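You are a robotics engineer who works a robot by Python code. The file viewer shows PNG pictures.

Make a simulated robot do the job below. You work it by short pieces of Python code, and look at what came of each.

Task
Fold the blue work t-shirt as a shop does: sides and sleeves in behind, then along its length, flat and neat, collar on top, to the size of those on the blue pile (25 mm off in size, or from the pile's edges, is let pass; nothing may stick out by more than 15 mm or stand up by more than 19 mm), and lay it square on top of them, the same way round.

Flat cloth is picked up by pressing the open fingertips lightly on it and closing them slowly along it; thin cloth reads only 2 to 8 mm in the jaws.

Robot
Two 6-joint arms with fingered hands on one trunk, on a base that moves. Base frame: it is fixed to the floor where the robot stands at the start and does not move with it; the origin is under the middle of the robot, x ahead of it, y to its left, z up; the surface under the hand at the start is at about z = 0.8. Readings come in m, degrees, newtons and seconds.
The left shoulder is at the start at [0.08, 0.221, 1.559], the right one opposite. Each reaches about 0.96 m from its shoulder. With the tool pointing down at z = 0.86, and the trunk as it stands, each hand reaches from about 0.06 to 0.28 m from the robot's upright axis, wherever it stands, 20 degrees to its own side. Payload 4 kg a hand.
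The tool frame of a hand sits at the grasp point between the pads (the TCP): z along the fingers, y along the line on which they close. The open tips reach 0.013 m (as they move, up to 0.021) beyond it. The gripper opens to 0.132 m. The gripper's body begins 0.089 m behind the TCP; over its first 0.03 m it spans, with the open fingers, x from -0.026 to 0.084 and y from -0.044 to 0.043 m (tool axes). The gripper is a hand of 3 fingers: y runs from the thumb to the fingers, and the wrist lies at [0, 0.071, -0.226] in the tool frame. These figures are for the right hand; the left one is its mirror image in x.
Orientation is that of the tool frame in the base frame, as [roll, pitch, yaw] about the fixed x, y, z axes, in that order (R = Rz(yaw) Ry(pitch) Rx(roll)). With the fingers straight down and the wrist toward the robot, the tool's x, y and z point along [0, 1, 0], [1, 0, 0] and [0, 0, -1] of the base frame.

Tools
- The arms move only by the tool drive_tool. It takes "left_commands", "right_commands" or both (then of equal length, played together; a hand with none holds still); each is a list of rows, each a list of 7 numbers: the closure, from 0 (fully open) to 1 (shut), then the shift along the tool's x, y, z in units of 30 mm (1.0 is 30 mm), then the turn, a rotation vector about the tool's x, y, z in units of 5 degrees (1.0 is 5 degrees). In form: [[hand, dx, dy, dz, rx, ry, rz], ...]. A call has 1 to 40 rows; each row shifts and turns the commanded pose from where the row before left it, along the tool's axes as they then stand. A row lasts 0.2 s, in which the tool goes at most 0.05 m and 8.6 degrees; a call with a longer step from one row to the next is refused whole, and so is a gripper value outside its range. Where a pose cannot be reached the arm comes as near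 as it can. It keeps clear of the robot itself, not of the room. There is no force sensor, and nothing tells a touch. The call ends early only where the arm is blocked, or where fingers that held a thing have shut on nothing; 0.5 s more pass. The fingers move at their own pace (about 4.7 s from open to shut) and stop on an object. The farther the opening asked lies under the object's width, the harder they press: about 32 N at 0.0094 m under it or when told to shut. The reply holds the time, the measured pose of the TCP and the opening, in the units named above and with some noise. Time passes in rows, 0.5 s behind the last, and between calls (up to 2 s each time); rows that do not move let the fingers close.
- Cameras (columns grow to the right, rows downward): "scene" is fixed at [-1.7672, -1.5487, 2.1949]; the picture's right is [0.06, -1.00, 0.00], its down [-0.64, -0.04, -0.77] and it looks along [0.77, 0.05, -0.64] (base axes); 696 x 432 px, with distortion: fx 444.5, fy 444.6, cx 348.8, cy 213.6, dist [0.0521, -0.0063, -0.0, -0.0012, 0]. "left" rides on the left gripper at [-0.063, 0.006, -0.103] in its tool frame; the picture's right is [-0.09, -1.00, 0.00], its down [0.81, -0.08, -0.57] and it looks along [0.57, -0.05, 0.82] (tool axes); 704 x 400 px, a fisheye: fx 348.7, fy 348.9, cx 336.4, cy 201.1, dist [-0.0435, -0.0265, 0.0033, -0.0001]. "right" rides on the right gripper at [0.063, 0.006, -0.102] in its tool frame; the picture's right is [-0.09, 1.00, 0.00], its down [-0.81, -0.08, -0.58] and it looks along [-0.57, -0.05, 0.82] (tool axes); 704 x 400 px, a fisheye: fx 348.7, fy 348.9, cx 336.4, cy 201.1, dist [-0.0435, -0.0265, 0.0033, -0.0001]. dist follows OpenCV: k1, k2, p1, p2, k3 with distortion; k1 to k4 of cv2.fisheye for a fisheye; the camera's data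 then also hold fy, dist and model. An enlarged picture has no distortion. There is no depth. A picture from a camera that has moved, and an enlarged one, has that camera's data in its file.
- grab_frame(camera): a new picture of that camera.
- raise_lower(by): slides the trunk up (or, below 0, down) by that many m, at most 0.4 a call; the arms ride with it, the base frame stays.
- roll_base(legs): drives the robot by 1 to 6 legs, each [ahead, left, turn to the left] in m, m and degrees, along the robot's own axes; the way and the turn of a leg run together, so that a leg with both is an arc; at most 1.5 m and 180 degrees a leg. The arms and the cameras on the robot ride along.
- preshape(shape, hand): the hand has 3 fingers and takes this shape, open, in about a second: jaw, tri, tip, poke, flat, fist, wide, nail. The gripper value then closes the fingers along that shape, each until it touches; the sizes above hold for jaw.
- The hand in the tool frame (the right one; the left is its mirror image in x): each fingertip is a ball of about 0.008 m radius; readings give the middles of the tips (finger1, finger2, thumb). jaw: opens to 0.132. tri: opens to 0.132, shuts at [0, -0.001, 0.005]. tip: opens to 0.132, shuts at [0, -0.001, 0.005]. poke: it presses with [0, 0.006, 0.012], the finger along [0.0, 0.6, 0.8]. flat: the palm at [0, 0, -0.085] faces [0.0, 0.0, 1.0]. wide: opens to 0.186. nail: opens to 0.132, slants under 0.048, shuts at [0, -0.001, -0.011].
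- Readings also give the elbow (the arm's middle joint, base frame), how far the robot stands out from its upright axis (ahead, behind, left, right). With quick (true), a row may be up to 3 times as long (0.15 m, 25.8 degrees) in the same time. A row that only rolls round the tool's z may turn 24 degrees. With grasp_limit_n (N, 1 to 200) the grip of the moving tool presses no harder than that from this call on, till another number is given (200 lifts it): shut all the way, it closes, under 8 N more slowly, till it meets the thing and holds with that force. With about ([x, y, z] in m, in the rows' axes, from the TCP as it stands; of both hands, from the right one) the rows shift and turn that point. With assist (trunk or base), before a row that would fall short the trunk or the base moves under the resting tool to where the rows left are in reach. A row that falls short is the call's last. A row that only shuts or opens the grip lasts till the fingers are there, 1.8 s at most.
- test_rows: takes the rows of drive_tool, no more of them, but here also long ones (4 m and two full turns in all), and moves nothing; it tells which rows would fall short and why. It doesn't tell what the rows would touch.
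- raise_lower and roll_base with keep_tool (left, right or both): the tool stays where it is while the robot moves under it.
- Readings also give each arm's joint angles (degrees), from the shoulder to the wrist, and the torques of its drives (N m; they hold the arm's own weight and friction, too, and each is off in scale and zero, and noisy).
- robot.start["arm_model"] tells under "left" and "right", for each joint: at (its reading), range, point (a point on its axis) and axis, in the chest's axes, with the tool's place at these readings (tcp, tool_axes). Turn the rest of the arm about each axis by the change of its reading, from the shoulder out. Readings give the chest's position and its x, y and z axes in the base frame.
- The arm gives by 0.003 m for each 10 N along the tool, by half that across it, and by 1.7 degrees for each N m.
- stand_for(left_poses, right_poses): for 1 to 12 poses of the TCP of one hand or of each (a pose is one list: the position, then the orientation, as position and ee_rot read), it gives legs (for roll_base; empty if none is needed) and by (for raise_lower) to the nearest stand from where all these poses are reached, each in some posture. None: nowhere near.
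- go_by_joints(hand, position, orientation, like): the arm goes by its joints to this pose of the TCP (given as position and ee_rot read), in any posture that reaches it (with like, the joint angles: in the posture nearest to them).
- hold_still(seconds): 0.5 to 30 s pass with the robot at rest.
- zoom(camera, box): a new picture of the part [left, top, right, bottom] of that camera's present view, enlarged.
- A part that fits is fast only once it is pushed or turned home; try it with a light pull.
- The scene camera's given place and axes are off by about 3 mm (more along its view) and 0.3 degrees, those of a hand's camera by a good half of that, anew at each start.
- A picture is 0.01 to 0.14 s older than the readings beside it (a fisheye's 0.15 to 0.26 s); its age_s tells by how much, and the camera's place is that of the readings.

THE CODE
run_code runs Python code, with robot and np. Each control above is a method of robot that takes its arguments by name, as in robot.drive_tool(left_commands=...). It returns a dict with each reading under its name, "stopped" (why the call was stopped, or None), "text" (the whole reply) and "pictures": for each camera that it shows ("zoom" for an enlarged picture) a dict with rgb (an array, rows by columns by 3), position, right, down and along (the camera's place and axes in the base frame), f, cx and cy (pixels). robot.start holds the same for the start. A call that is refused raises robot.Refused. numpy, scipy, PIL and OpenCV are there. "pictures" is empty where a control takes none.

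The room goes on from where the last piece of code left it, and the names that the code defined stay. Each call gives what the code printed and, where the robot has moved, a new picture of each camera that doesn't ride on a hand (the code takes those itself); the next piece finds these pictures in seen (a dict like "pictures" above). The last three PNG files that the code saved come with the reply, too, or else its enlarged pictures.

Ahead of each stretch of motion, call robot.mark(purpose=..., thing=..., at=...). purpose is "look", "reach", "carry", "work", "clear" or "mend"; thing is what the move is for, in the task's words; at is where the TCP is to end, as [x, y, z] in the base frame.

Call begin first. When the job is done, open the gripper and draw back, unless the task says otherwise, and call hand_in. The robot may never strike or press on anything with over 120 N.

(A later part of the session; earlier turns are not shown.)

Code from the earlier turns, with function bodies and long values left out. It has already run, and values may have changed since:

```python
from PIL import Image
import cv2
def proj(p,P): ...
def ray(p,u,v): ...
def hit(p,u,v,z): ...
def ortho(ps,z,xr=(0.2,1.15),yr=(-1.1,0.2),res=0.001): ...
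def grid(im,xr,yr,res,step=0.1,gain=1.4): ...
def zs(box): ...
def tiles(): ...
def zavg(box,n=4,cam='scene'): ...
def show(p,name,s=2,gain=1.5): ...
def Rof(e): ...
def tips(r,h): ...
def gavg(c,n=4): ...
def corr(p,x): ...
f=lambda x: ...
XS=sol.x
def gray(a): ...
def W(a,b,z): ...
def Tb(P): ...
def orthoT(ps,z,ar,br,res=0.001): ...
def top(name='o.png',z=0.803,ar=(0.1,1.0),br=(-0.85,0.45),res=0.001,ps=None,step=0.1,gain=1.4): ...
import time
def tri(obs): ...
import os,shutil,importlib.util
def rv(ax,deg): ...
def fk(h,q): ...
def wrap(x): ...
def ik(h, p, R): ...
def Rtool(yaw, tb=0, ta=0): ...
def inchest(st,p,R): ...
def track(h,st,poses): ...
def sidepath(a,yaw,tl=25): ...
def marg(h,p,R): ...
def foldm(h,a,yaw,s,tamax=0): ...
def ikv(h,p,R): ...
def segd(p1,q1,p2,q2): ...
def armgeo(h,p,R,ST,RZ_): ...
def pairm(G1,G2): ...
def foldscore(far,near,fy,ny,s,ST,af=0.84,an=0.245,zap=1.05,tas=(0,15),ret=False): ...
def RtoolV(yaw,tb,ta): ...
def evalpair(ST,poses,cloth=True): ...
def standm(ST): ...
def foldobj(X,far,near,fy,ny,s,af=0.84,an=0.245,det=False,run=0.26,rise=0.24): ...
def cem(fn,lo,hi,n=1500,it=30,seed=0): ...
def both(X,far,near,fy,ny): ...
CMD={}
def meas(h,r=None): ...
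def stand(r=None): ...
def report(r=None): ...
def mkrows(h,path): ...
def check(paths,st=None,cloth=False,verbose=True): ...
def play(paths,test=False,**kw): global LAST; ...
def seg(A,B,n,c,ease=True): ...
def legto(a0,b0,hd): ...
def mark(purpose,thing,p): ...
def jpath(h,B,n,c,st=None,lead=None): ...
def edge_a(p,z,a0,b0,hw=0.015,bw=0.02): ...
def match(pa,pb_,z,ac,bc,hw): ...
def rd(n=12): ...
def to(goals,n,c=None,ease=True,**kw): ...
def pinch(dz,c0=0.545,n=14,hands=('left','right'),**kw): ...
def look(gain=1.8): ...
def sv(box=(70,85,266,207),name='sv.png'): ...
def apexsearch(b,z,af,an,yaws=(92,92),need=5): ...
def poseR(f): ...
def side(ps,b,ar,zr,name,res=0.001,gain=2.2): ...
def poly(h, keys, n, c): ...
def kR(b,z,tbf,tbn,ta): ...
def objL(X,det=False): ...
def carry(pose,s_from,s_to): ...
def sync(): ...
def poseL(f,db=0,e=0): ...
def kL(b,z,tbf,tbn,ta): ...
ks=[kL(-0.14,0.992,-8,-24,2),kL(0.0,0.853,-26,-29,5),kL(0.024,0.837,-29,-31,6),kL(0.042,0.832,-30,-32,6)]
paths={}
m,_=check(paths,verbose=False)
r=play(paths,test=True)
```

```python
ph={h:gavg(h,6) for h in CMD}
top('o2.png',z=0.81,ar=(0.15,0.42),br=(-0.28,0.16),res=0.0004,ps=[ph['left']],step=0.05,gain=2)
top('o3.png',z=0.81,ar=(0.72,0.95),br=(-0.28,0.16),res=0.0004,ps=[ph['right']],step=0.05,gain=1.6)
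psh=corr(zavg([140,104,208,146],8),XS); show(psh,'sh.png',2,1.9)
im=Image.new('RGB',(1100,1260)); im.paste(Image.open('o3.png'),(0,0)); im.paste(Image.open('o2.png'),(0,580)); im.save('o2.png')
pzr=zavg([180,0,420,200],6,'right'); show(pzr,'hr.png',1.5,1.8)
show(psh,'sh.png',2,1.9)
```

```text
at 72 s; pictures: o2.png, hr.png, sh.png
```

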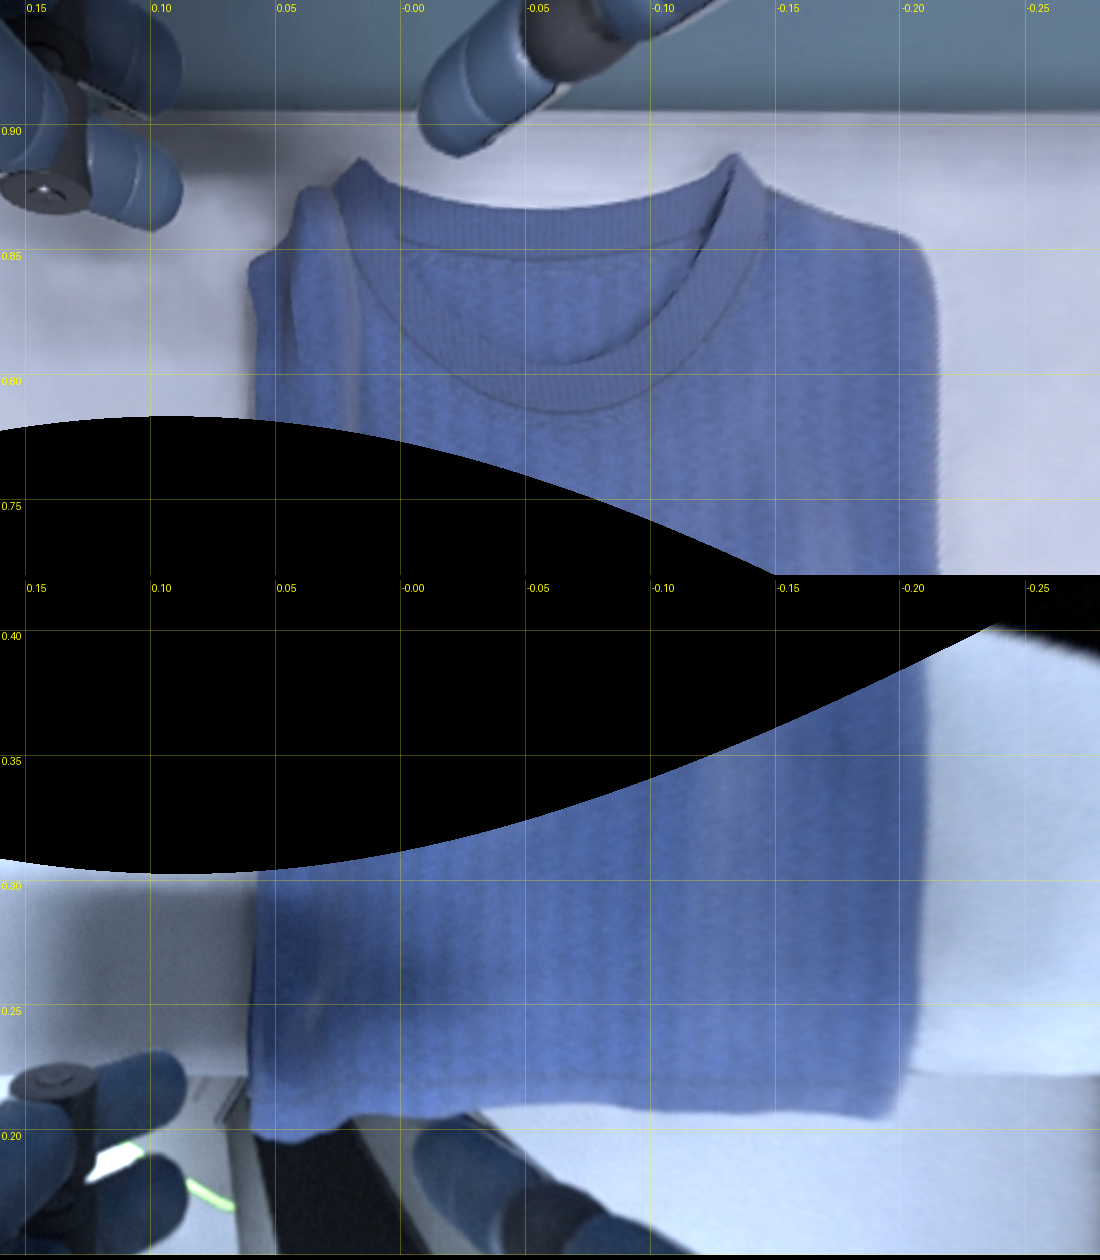

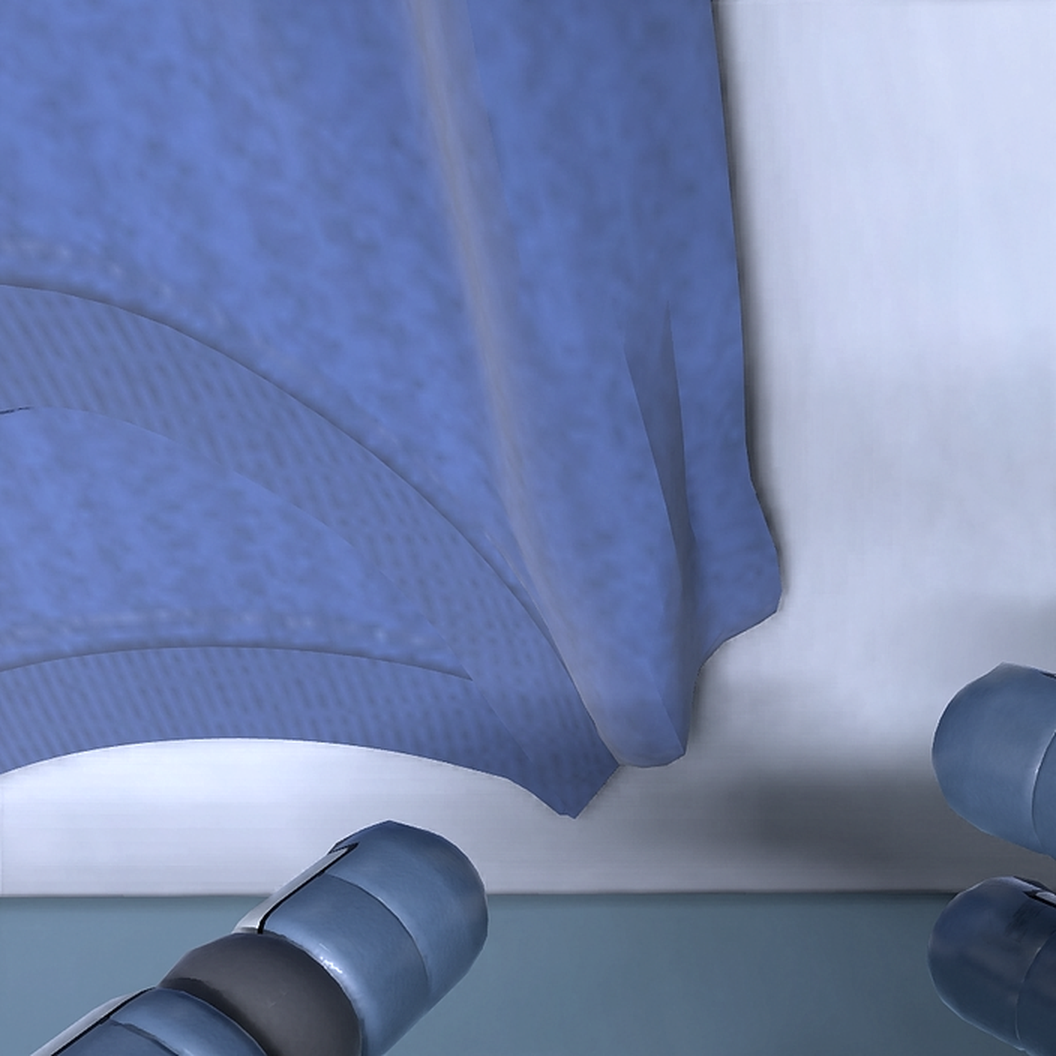

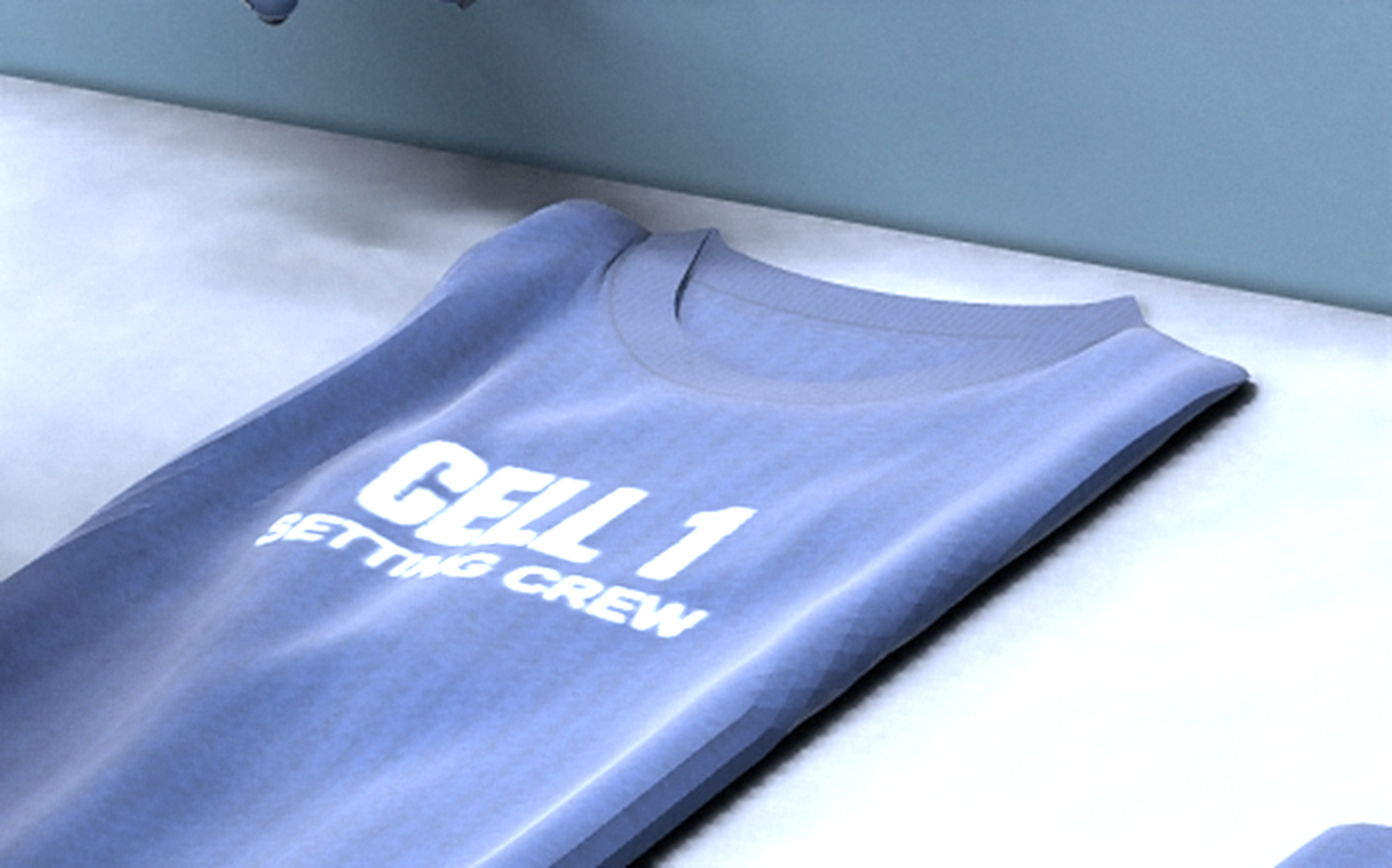

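```python
src=r'''
import numpy as np, scipy.sparse as sp, pickle, sys, time
from scipy.spatial import cKDTree
import cv2
class Cloth:
    def __init__(s,h=0.0115,c=0.013,t=0.004,mu_t=0.3,mu_c=0.5,wl=0.13,wr=0.145):
        s.h,s.c,s.t,s.mu_t,s.mu_c=h,c,t,mu_t,mu_c
        half=[(0.205,0.249),(0.612,0.249),(0.595,0.297),(0.727,0.381),(0.84,0.208),(0.885,0.09),(0.895,0.077),(0.875,0.0)]
        poly=np.array(half+[(a,-b) for a,b in half[::-1][1:]],np.float32)
        us=np.arange(0.207,0.9,h); k=int(0.39/h); xs=np.arange(-k,k+1)*h
        U,Xm=np.meshgrid(us,xs,indexing='ij')
        ins=np.array([[cv2.pointPolygonTest(poly,(float(u),float(x)),True)>-0.004 for x in xs] for u in us])
        q=ins[:-1,:-1]&ins[1:,:-1]&ins[:-1,1:]&ins[1:,1:]
        ins=np.zeros_like(ins); ins[:-1,:-1]|=q; ins[1:,:-1]|=q; ins[:-1,1:]|=q; ins[1:,1:]|=q
        I=-np.ones(ins.shape,int); I[ins]=np.arange(ins.sum()); s.N=N=ins.sum(); s.M=np.stack([U[ins],Xm[ins]],1)
        def st(offs,w):
            mi=max(o[0] for o in offs); mj=max(o[1] for o in offs)
            ids=np.stack([I[o[0]:I.shape[0]-mi+o[0],o[1]:I.shape[1]-mj+o[1]].ravel() for o in offs],1); ids=ids[(ids>=0).all(1)]
            return ids,sp.csr_matrix((np.tile(w,len(ids)).astype(np.float32),ids.ravel(),np.arange(len(ids)+1)*len(w)),shape=(len(ids),N))
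        Es=[st(o,[-1,1])[1] for o in ([(0,0),(1,0)],[(0,0),(0,1)],[(0,0),(1,1)],[(1,0),(0,1)])]
        s.E=sp.vstack(Es).tocsr(); s.ET=s.E.T.tocsr(); s.L0=np.linalg.norm(s.E@s.M,axis=1).astype(np.float32)
        v2=130/h**2; s.K=np.concatenate([np.full(e.shape[0],v2*f) for e,f in zip(Es,(1,1,.3,.3))]).astype(np.float32)
        A=st([(0,0),(1,0),(2,0)],[1,-2,1])[1]; B=st([(0,0),(0,1),(0,2)],[1,-2,1])[1]; Q,Cc=st([(0,0),(1,0),(1,1),(0,1)],[1,-1,1,-1])
        s.B=((A.T@A+B.T@B+2*Cc.T@Cc)*(9.81*c**3/h**4)).tocsr().astype(np.float32)
        s.Lap=(s.E.T@s.E).tocsr().astype(np.float32)
        par=(np.round((s.M[Q[:,0],0]-us[0])/h)+np.round(s.M[Q[:,0],1]/h)).astype(int)%2==0
        s.T=np.vstack([Q[par][:,[0,1,2]],Q[par][:,[0,2,3]],Q[~par][:,[0,1,3]],Q[~par][:,[1,2,3]]]); s.TM=s.M[s.T].mean(1)
        X=np.zeros((N,3)); X[:,0]=s.M[:,0]; x=s.M[:,1]; top=0.016
        X[:,1]=x; X[:,2]=top
        for sg,w,zb in ((1,wl,0.009),(-1,wr,0.0025)):
            r=(top-zb)/2; d=sg*x-(w-np.pi*r/2); th=np.clip(d/r,0,np.pi); m=d>0
            X[m,1]=(sg*(w-np.pi*r/2+r*np.sin(th)-np.maximum(d-np.pi*r,0)))[m]; X[m,2]=(top-r+r*np.cos(th))[m]
        s.X=X.astype(np.float32); s.V=np.zeros_like(s.X); s.pins=[]; s.n=0; s.dt=4e-4; s.ground=None
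    def cand(s):
        c=s.X[s.T].mean(1); D=cKDTree(s.X).sparse_distance_matrix(cKDTree(c),0.0115,output_type='ndarray')
        i,j=D['i'],D['j']; k=((s.M[i]-s.TM[j])**2).sum(1)>(1.75*s.h)**2; s.ci,s.cj=i[k],j[k]
    def narrow(s):
        i=s.ci; T=s.T[s.cj]; X=s.X; a=X[T[:,0]]; e1=X[T[:,1]]-a; e2=X[T[:,2]]-a; p=X[i]-a
        dot=lambda u,v:np.einsum('ij,ij->i',u,v)
        d11,d12,d22,p1,p2=dot(e1,e1),dot(e1,e2),dot(e2,e2),dot(p,e1),dot(p,e2); det=d11*d22-d12*d12+1e-14
        v=(d22*p1-d12*p2)/det; w=(d11*p2-d12*p1)/det; Bc=np.maximum(np.stack([1-v-w,v,w],1),0); Bc/=Bc.sum(1,keepdims=True)
        d=p-Bc[:,1:2]*e1-Bc[:,2:3]*e2; L=np.sqrt(dot(d,d))+1e-9; k=L<s.t+0.0012
        s.cn=(d/L[:,None])[k]; n=k.sum(); ids=np.c_[i[k],T[k]]; W=np.c_[np.ones(n),-Bc[k]].astype(np.float32)
        s.C=sp.csr_matrix((W.ravel(),ids.ravel(),np.arange(n+1)*4),shape=(n,s.N)); s.CT=s.C.T
    def step(s,drag=1.5):
        if s.n%24==0: s.cand()
        if s.n%8==0: s.narrow()
        s.n+=1; X,V,dt=s.X,s.V,s.dt
        d=s.E@X; L=np.sqrt(np.einsum('ij,ij->i',d,d))+1e-9
        F=-(s.ET@(d*(s.K*(1-s.L0/L))[:,None]))-s.B@X-12*(s.Lap@V)-drag*V; F[:,2]-=9.81
        if s.C.shape[0]:
            dv=s.C@V; vn=np.einsum('ij,ij->i',dv,s.cn); pen=s.t-np.einsum('ij,ij->i',s.C@X,s.cn)
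            Nf=np.maximum(np.where(pen>0,1.2e5*pen-60*vn,0),0); vt=dv-vn[:,None]*s.cn; vl=np.sqrt(np.einsum('ij,ij->i',vt,vt))+1e-9
            F+=s.CT@(Nf[:,None]*s.cn-vt*np.minimum(s.mu_c*Nf/vl,350)[:,None]).astype(np.float32)
        V+=dt*F
        pen=s.t/2-(X[:,2]+dt*V[:,2]); m=pen>0
        J=pen[m]/dt; V[m,2]+=J; vl=np.hypot(V[m,0],V[m,1])+1e-9; V[m,:2]*=np.maximum(0,1-s.mu_t*J/vl)[:,None]
        for ids,tgt in s.pins: V[ids]=(tgt-X[ids])/dt*0.2
        X+=dt*V
    def run(s,T,f=None,drag=1.5):
        n=int(T/s.dt)
        for k in range(n):
            if f is not None and k%2==0: f((k+1)/n)
            s.step(drag)
def Ry(t): return np.array([[np.cos(t),0,np.sin(t)],[0,1,0],[-np.sin(t),0,np.cos(t)]])
def scenario(name,c,grips,keys,rad=0.013):
    C=Cloth(c=c); C.run(0.5,drag=10); snaps=[C.X.copy()]
    G=[]
    for g in grips:
        ids=np.where((np.abs(C.X[:,0]-g[0])<0.007)&(np.abs(C.X[:,1]-g[1])<rad))[0]; G.append((ids,C.X[ids].copy()))
    cur=np.zeros(3)
    for T,da,dz,sp_ in keys:
        nxt=np.array([da,dz,sp_])
        def f(t):
            t=0.5*t+0.5*t*t*(3-2*t); k=cur*(1-t)+nxt*t
            C.pins=[(ids,(X0+[k[0],np.sign(g[1])*k[2],k[1]]).astype(np.float32)) for (ids,X0),g in zip(G,grips)]
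        C.run(T,f,drag=4); cur=nxt; snaps.append(C.X.copy())
    C.pins=[]; C.run(0.7,drag=4); snaps.append(C.X.copy())
    pickle.dump(dict(T=C.T,M=C.M,snaps=snaps),open(name+'.pkl','wb'))
if __name__=='__main__':
    for a in eval(sys.argv[1]):
        t0=time.time(); scenario(*a); print(a[0],time.time()-t0,flush=True)
'''
open('mycloth.py','w').write(src)
import subprocess,sys,pickle
def launch(jobs,log):
    return subprocess.Popen([sys.executable,'mycloth.py',repr(jobs)],stdout=open(log,'w'),stderr=subprocess.STDOUT,env=dict(os.environ,OMP_NUM_THREADS='1',OPENBLAS_NUM_THREADS='1'))
mid=[(1.0,0.16,0.18,0.002),(1.0,0.33,0.36,0.002),(0.7,0.33,0.36,0.002),(1.0,0.17,0.17,0.002),(1.0,-0.02,0.015,0.002)]
sh=[(1.5,-0.1,0.36,0.002),(1.3,0.0,0.66,0.002),(0.6,0.0,0.66,0.002),(1.6,-0.34,0.32,0.002),(1.6,0.0,0.02,0.002)]
P1=launch([('S1',0.013,[(0.54,0.112),(0.54,-0.127)],mid),('S3',0.013,[(0.84,0.10),(0.84,-0.115)],sh)],'l1.txt')
P2=launch([('S2',0.013,[(0.54,0.07),(0.54,-0.085)],mid),('S1b',0.02,[(0.54,0.112),(0.54,-0.127)],mid)],'l2.txt')
time.sleep(50); print(open('l1.txt').read(),open('l2.txt').read())
```

```text
S1 17.931540727615356
S3 21.95757246017456
 S2 19.881709337234497
S1b 18.917386054992676
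at 72 s; pictures: none, as the robot has not moved
```

```python
def render(X,T,M,R,cen,size=(300,330),res=0.0015,hm=False):
    P=(X-cen)@R.T; uv=np.c_[P[:,0]/res+size[0]/2,-P[:,1]/res+size[1]/2]; im=np.full((size[1],size[0],3),235,np.uint8)
    n=np.cross(P[T[:,1]]-P[T[:,0]],P[T[:,2]]-P[T[:,0]]); n/=np.linalg.norm(n,axis=1,keepdims=True)+1e-12
    sh=0.35+0.65*np.abs(n@np.array([0.4,0.3,0.866])); m=M[T].mean(1)
    col=np.where((m[:,1]>0.135)[:,None],[230,90,90],np.where((m[:,1]<-0.15)[:,None],[90,200,90],[110,130,230]))*sh[:,None]
    if hm: col=cv2.applyColorMap(np.clip(X[T].mean(1)[:,2]/0.06*255,0,255).astype(np.uint8)[:,None],cv2.COLORMAP_JET)[:,0,::-1].astype(float)
    for k in np.argsort(P[T].mean(1)[:,2]): cv2.fillConvexPoly(im,np.round(uv[T[k]]*8).astype(np.int32),tuple(col[k].tolist()),shift=3)
    return im
RTOP=np.array([[0,-1,0],[1,0,0],[0,0,1.]]); RSIDE=np.array([[1,0,0],[0,0,1],[0,-1,0.]]); RFRONT=np.array([[0,-1,0],[0,0,1],[-1,0,0.]])
def hstats(X):
    g=np.floor(X[:,:2]/0.016).astype(int); key=g[:,0]*1000+g[:,1]; u,inv=np.unique(key,return_inverse=True); H=np.zeros(len(u)); np.maximum.at(H,inv,X[:,2]); return np.percentile(H,[50,90,98,100]).round(4)*1000,(np.ptp(X[:,0]).round(3),np.ptp(X[:,1]).round(3))
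def sheet(names,hang=3):
    rows=[]
    for nm in names:
        D=pickle.load(open(nm+'.pkl','rb')); T,M,Sn=D['T'],D['M'],D['snaps']; Xh=Sn[hang]; Xf=Sn[-1]; up=M[T].mean(1)[:,0]>0.54
        ch=Xh[M[:,0]>0.54].mean(0); cf=Xf.mean(0); print(nm,'start',hstats(Sn[0]),'end',hstats(Xf))
        fl=np.abs(M[T].mean(1)[:,1])>0.14
        rows.append(np.hstack([render(Xh,T[up],M,RFRONT*np.array([[1],[1],[-1 if nm.startswith('S3') else 1]]),ch),render(Xh,T,M,RSIDE,ch),render(Xf,T[fl&up],M,RTOP,cf),render(Xf,T,M,RTOP,cf),render(Xf,T,M,RTOP,cf,hm=True)]))
    Image.fromarray(np.vstack(rows)).save('sim.png')
sheet(['S1','S2','S3','S1b'])
```

```text
S1 start (array([ 6. , 10.3, 11.6, 12.2]), (np.float32(0.69), np.float32(0.27))) end (array([13.9, 24.1, 29.9, 33.2]), (np.float32(0.344), np.float32(0.419)))
S2 start (array([ 6. , 10.3, 11.6, 12.2]), (np.float32(0.69), np.float32(0.27))) end (array([15.3, 21.3, 26. , 33. ]), (np.float32(0.342), np.float32(0.33)))
S3 start (array([ 6. , 10.3, 11.6, 12.2]), (np.float32(0.69), np.float32(0.27))) end (array([17.2, 27.9, 38.5, 42.9]), (np.float32(0.337), np.float32(0.365)))
S1b start (array([ 6. ,  9.9, 10.1, 11. ]), (np.float32(0.69), np.float32(0.274))) end (array([13.9, 28. , 33.7, 36.8]), (np.float32(0.355), np.float32(0.425)))
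at 72 s; pictures: sim.png
```

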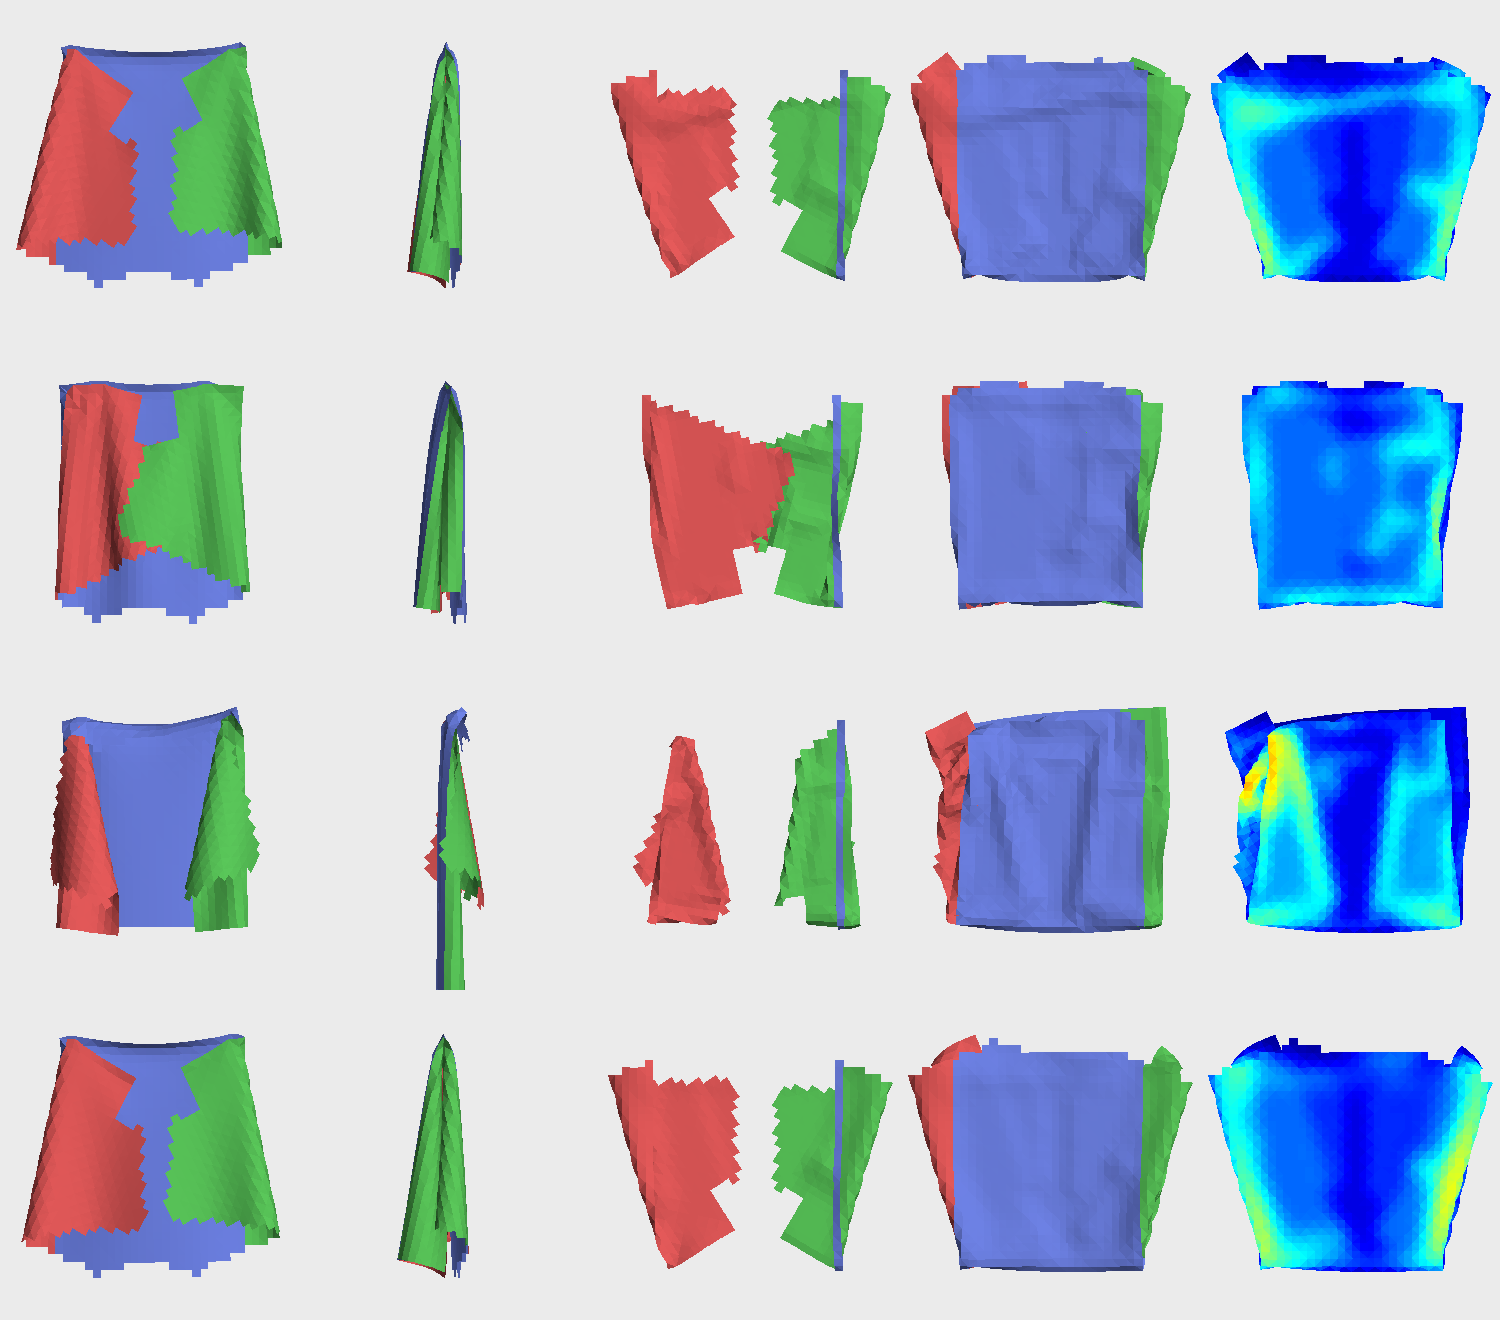

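```python
show(zavg([100,160,150,185],8),'hem.png',2,2.2)
src=open('mycloth.py').read().replace('wl=0.13,wr=0.145','wl=0.125,wr=0.153'); open('mycloth.py','w').write(src)
def gr(dl,dr,a=0.54): return [(a,0.121-dl),(a,-0.149+dr)]
P1=launch([('A1',0.013,gr(0.065,0.06),mid),('A2',0.013,gr(0.08,0.07),mid),('A5',0.02,gr(0.08,0.07),mid)],'l1.txt')
P2=launch([('A3',0.013,gr(0.095,0.075),mid),('A4',0.013,gr(0.085,0.06),mid)],'l2.txt')
P1.wait();P2.wait(); sheet(['A1','A2','A3','A4','A5'])
```

```text
A1 start (array([ 6. ,  9.9, 12.2, 12.3]), (np.float32(0.69), np.float32(0.275))) end (array([14. , 21.2, 28.7, 38. ]), (np.float32(0.354), np.float32(0.326)))
A2 start (array([ 6. ,  9.9, 12.2, 12.3]), (np.float32(0.69), np.float32(0.275))) end (array([15. , 27.7, 35.5, 40.9]), (np.float32(0.375), np.float32(0.312)))
A3 start (array([ 6. ,  9.9, 12.2, 12.3]), (np.float32(0.69), np.float32(0.275))) end (array([18.4, 29.7, 35. , 37.5]), (np.float32(0.363), np.float32(0.294)))
A4 start (array([ 6. ,  9.9, 12.2, 12.3]), (np.float32(0.69), np.float32(0.275))) end (array([16.9, 28. , 35.4, 40.5]), (np.float32(0.355), np.float32(0.315)))
A5 start (array([ 6. , 11.5, 11.9, 13.7]), (np.float32(0.69), np.float32(0.275))) end (array([13.8, 24.2, 27.7, 29.3]), (np.float32(0.358), np.float32(0.354)))
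at 72 s; pictures: hem.png, sim.png
```

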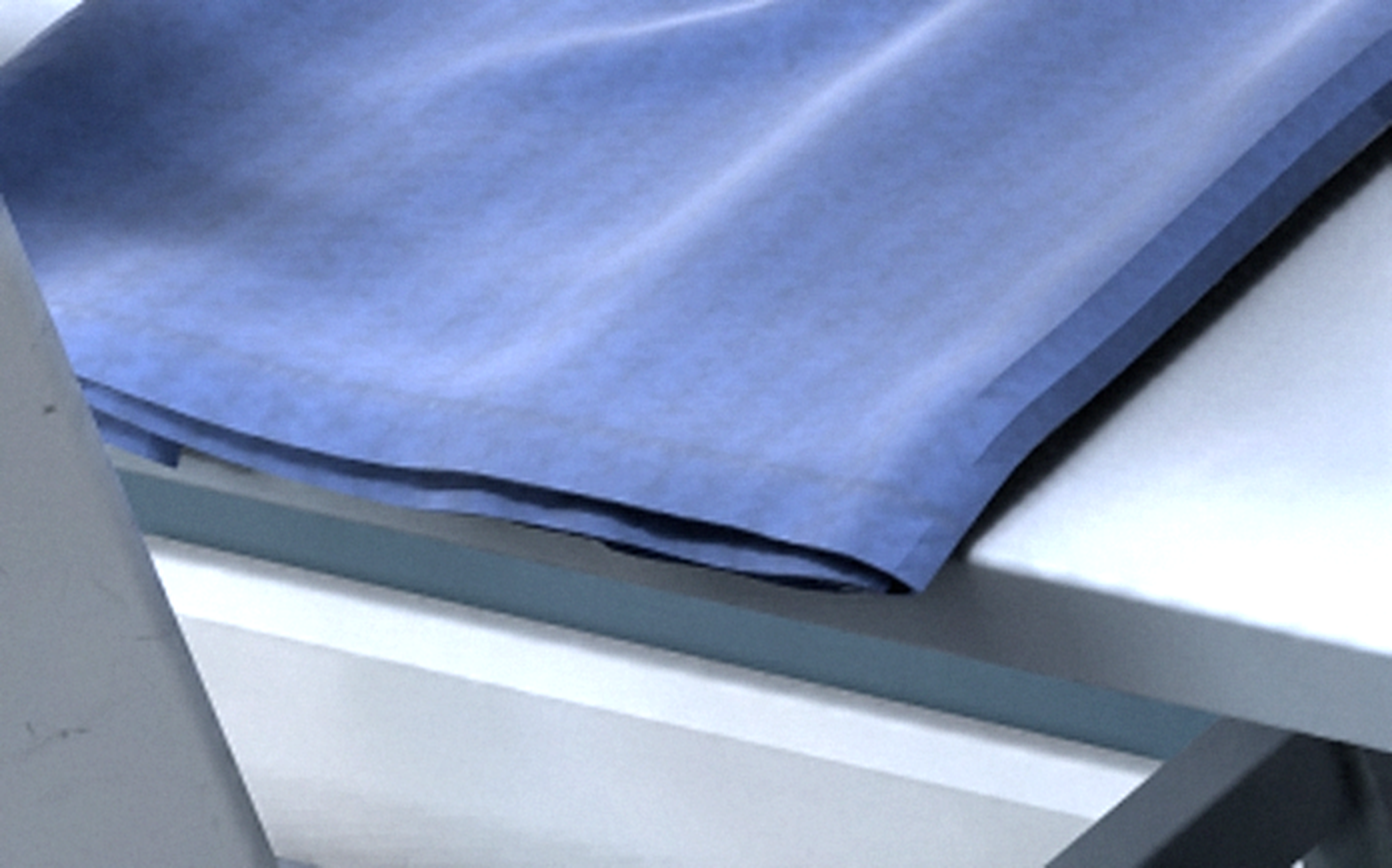

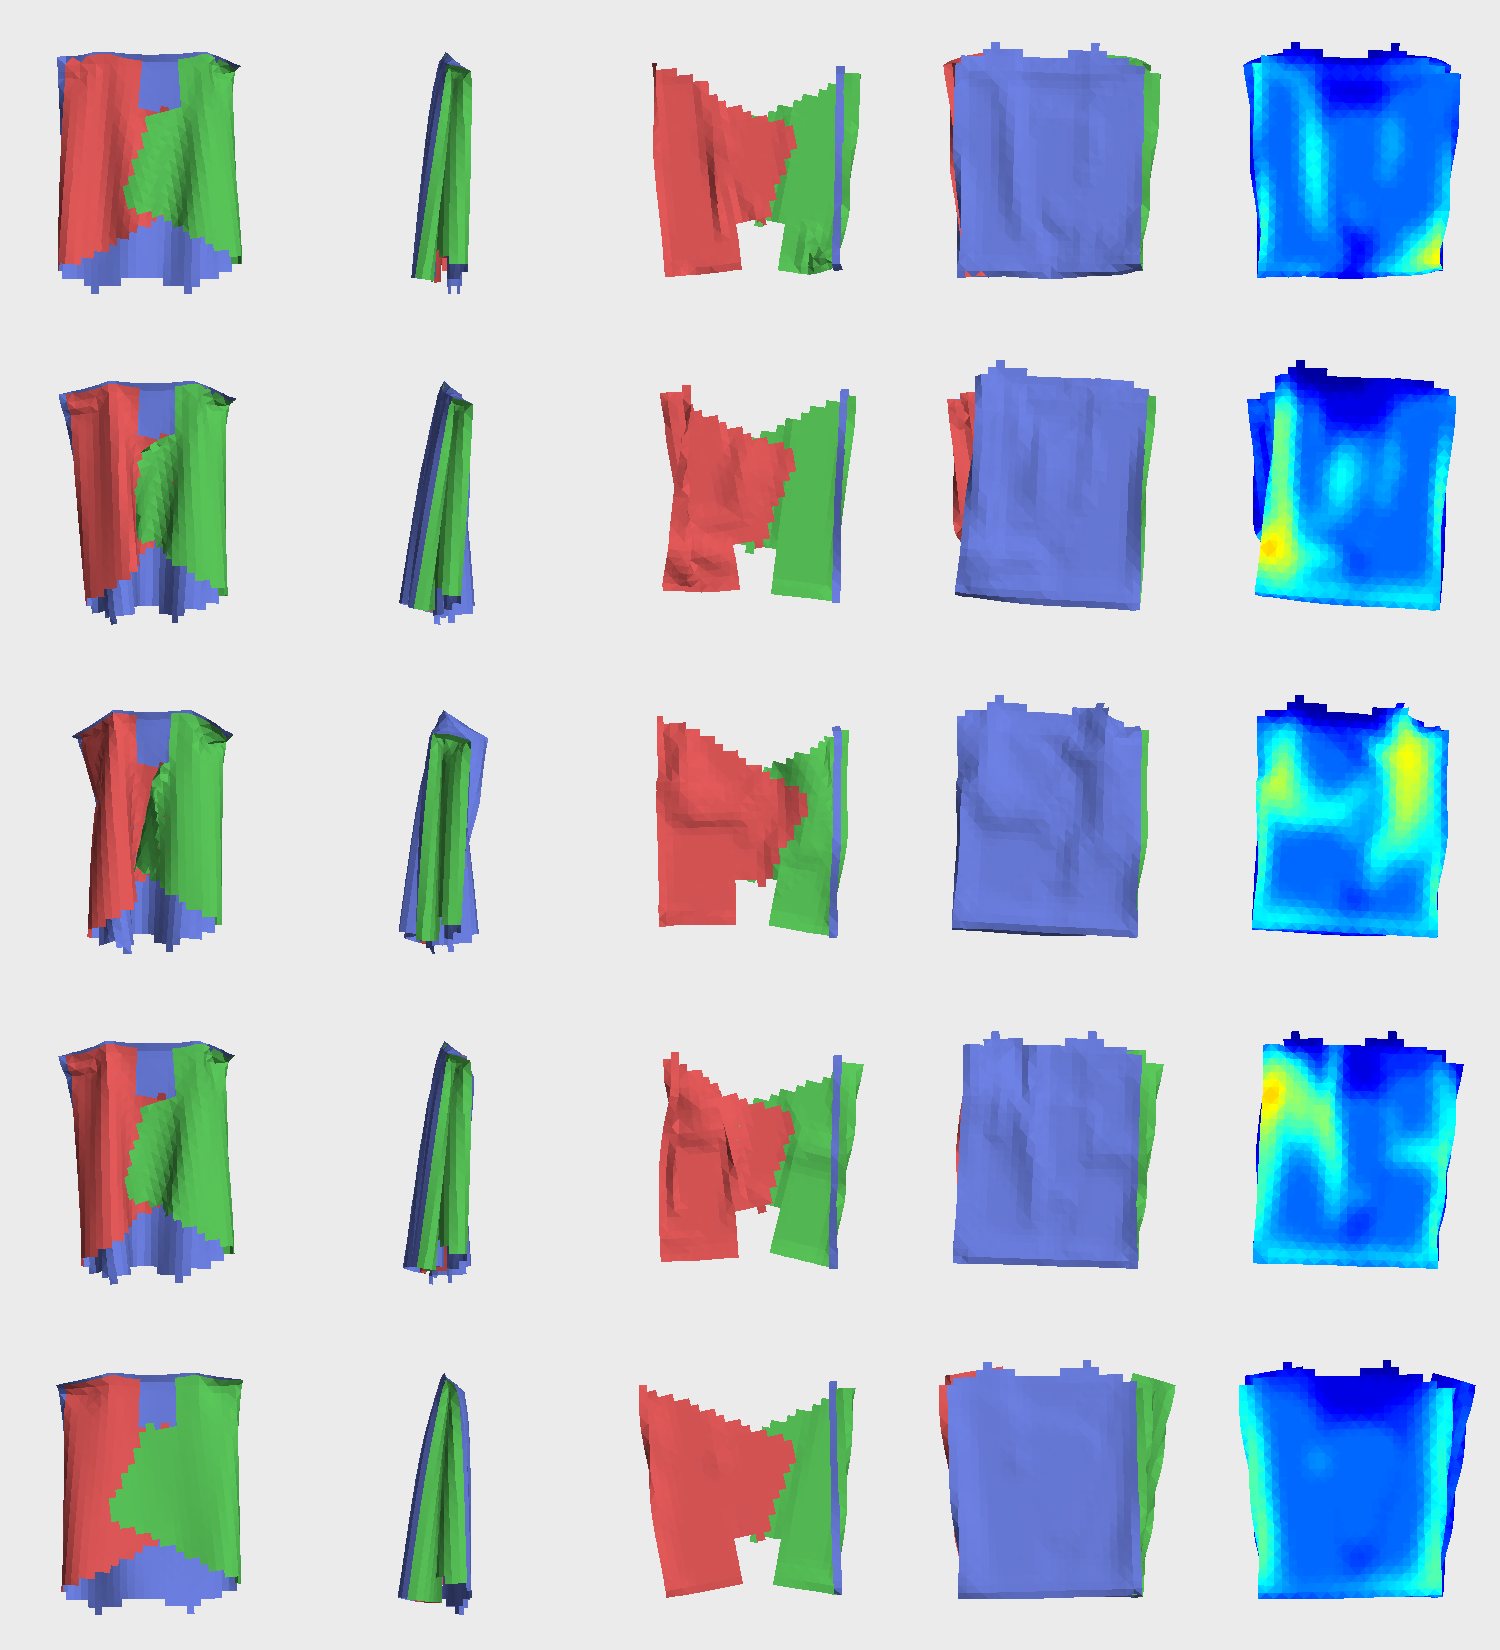

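```python
bx=[90,104,210,180]
A_=zavg(bx,8); Ar=zavg([180,0,420,200],6,'right')
LAST=robot.hold_still(seconds=6)
B_=zavg(bx,8); Br=zavg([180,0,420,200],6,'right')
def flow(A,B):
    g=lambda p:cv2.GaussianBlur(p['rgb'].astype(np.float32).mean(2),(0,0),1.0)
    a,b=g(A),g(B); return np.clip(128+(b*a.mean()/b.mean()-a)*10,0,255).astype(np.uint8)
Image.fromarray(flow(A_,B_)).resize((1392,868)).save('d1.png'); Image.fromarray(flow(Ar,Br)).save('d2.png'); show(B_,'sv.png',2,1.8)
```

```text
at 78 s; pictures: scene, d1.png, d2.png, sv.png
```

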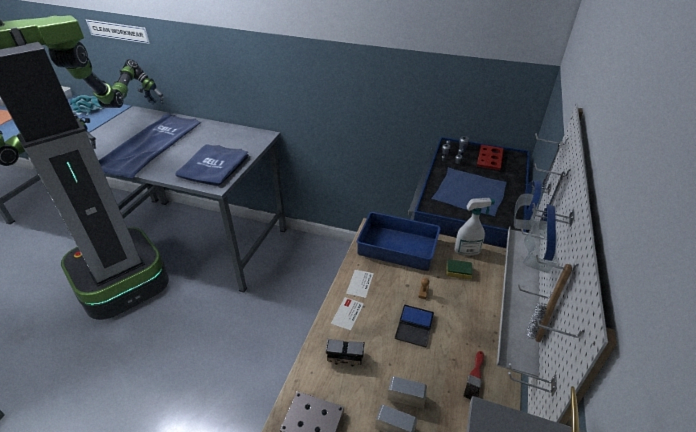

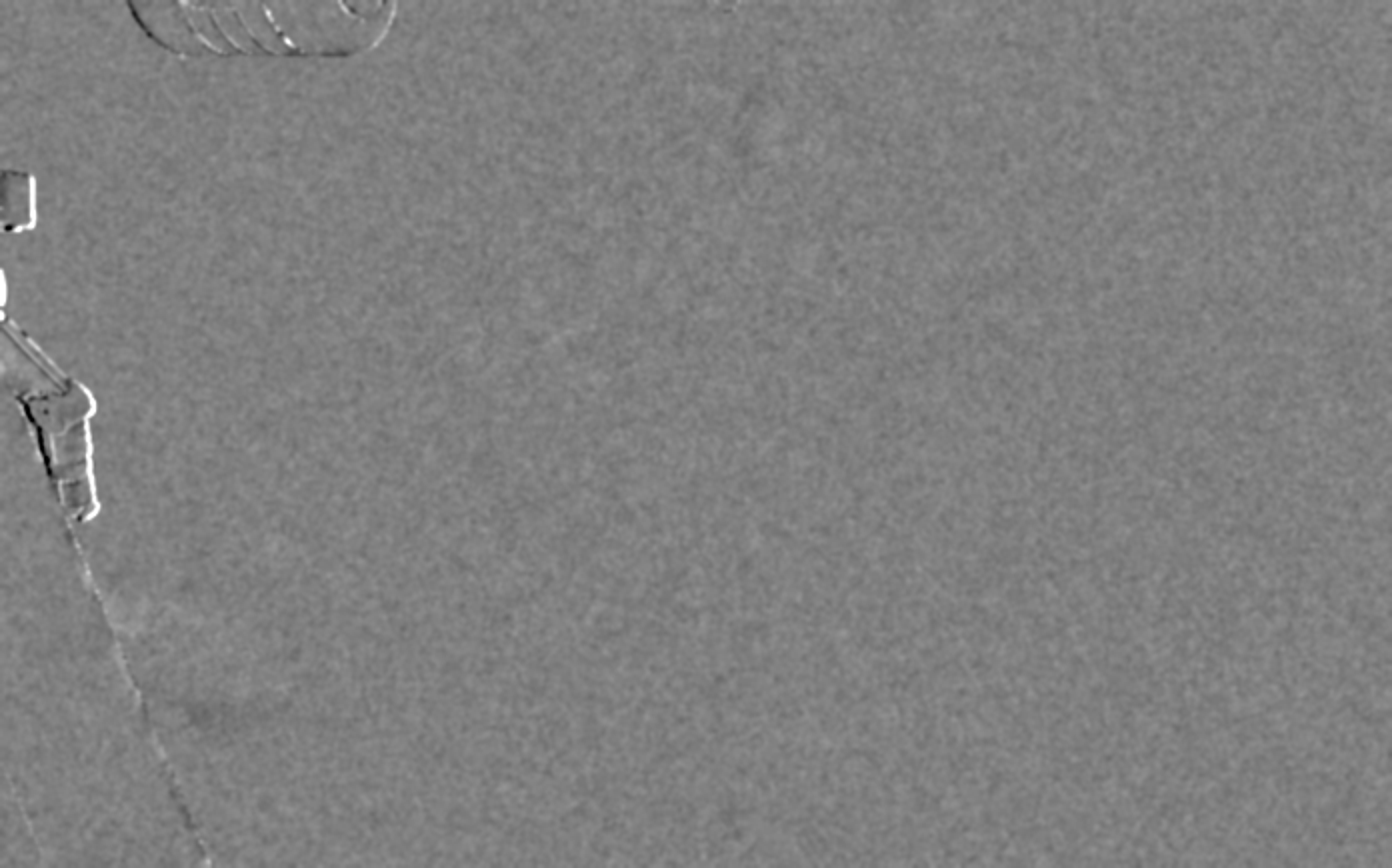

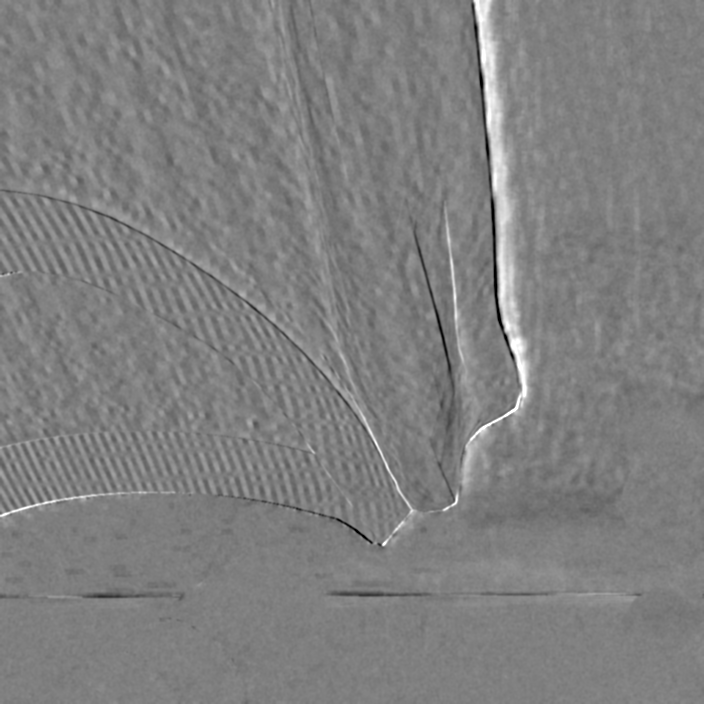

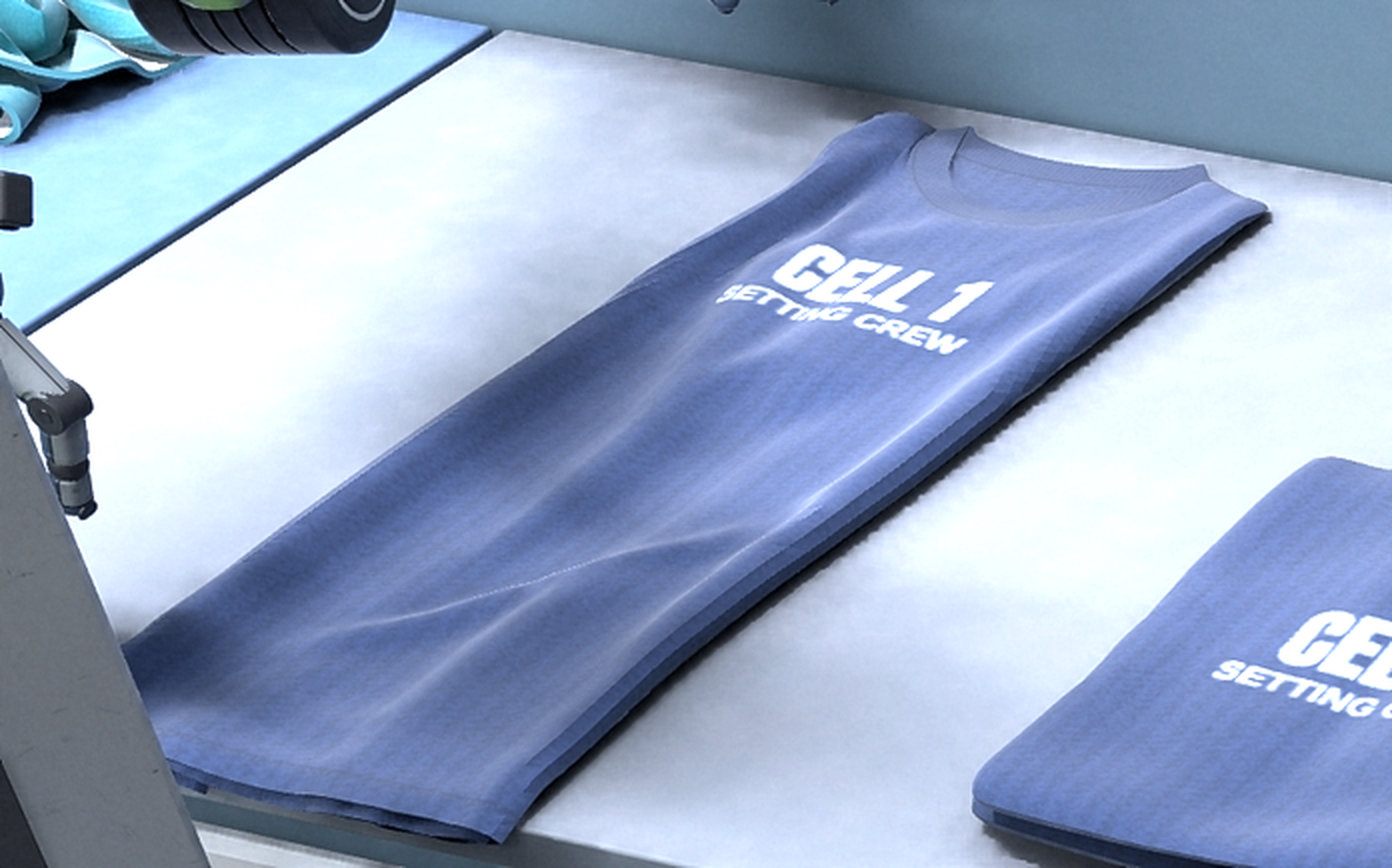

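```python
mark('work','blue work t-shirt',[0.843,0.04,0.818])
cP=0.9; paths={}
for h,(a,b0,b1,ta) in {'right':(0.842,0.031,0.038,4),'left':(0.243,0.04,0.043,0)}.items():
    R=Rtool(90,0,ta); pa_=poly(h,[([a,b0,0.85],R),([a,b1,0.8175],R)],10,cP); pa_+=[pa_[-1]]*2
    paths[h]=pa_
m,_=check(paths,verbose=False); print(m.min())
play(paths); pk=look(); 
paths={h:seg(CMD[h],(CMD[h][0]+[-0.01 if h=='right' else 0.005,0.01,0.08],CMD[h][1]),6,0.75) for h in CMD}
mark('clear','blue work t-shirt',CMD['right'][0]+[-0.01,0.01,0.08])
play(paths)
C_=zavg(bx,8); show(C_,'sv.png',2,1.8); show(zavg([180,0,460,240],6,'right'),'hr.png',1.3,1.8)
```

```text
7.2631798284419915
t 81.1 stopped None stand [ 0.059  0.033 58.8    1.407]
left [0.2431 0.0432 0.8184] err mm [0.1 0.2 0.9] deg [ 0.1 -0.  -0. ] open 0.0125 tipz [0.813  0.8134 0.8147] q [-75.7, -5.3, 0.0, 104.0, 38.0, -86.2, 108.4] tq [-0.61, 6.91, -0.76, 4.98, -0.13, 0.36, -0.15]
right [0.8416 0.0392 0.8186] err mm [-0.4  1.2  1.1] deg [-0.1  0.1 -0.1] open 0.0146 tipz [0.8131 0.8137 0.8152] q [46.0, 28.3, 0.0, 59.7, -39.8, -93.9, -76.1] tq [-0.53, 16.66, 1.16, 5.24, -0.16, -0.29, 0.0]
t 82.8 stopped None stand [ 0.059  0.033 58.8    1.407]
left [0.2477 0.0532 0.8977] err mm [-0.3  0.2  0.2] deg [ 0.1 -0.  -0. ] open 0.0329 tipz [0.8928 0.8929 0.8936] q [-73.9, -3.2, 0.0, 115.3, 38.7, -97.7, 115.3] tq [-0.2, 8.21, -0.41, 5.79, 0.12, 0.28, -0.08]
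right [0.8309 0.0488 0.8977] err mm [-1.1  0.8  0.2] deg [-0.1  0.1 -0.1] open 0.0343 tipz [0.8917 0.8943 0.8936] q [44.7, 26.4, 0.0, 76.0, -41.4, -105.7, -84.6] tq [-0.33, 17.16, 0.4, 6.59, -0.57, -0.13, -0.03]
at 83 s; pictures: scene, hands.png, sv.png, hr.png
```

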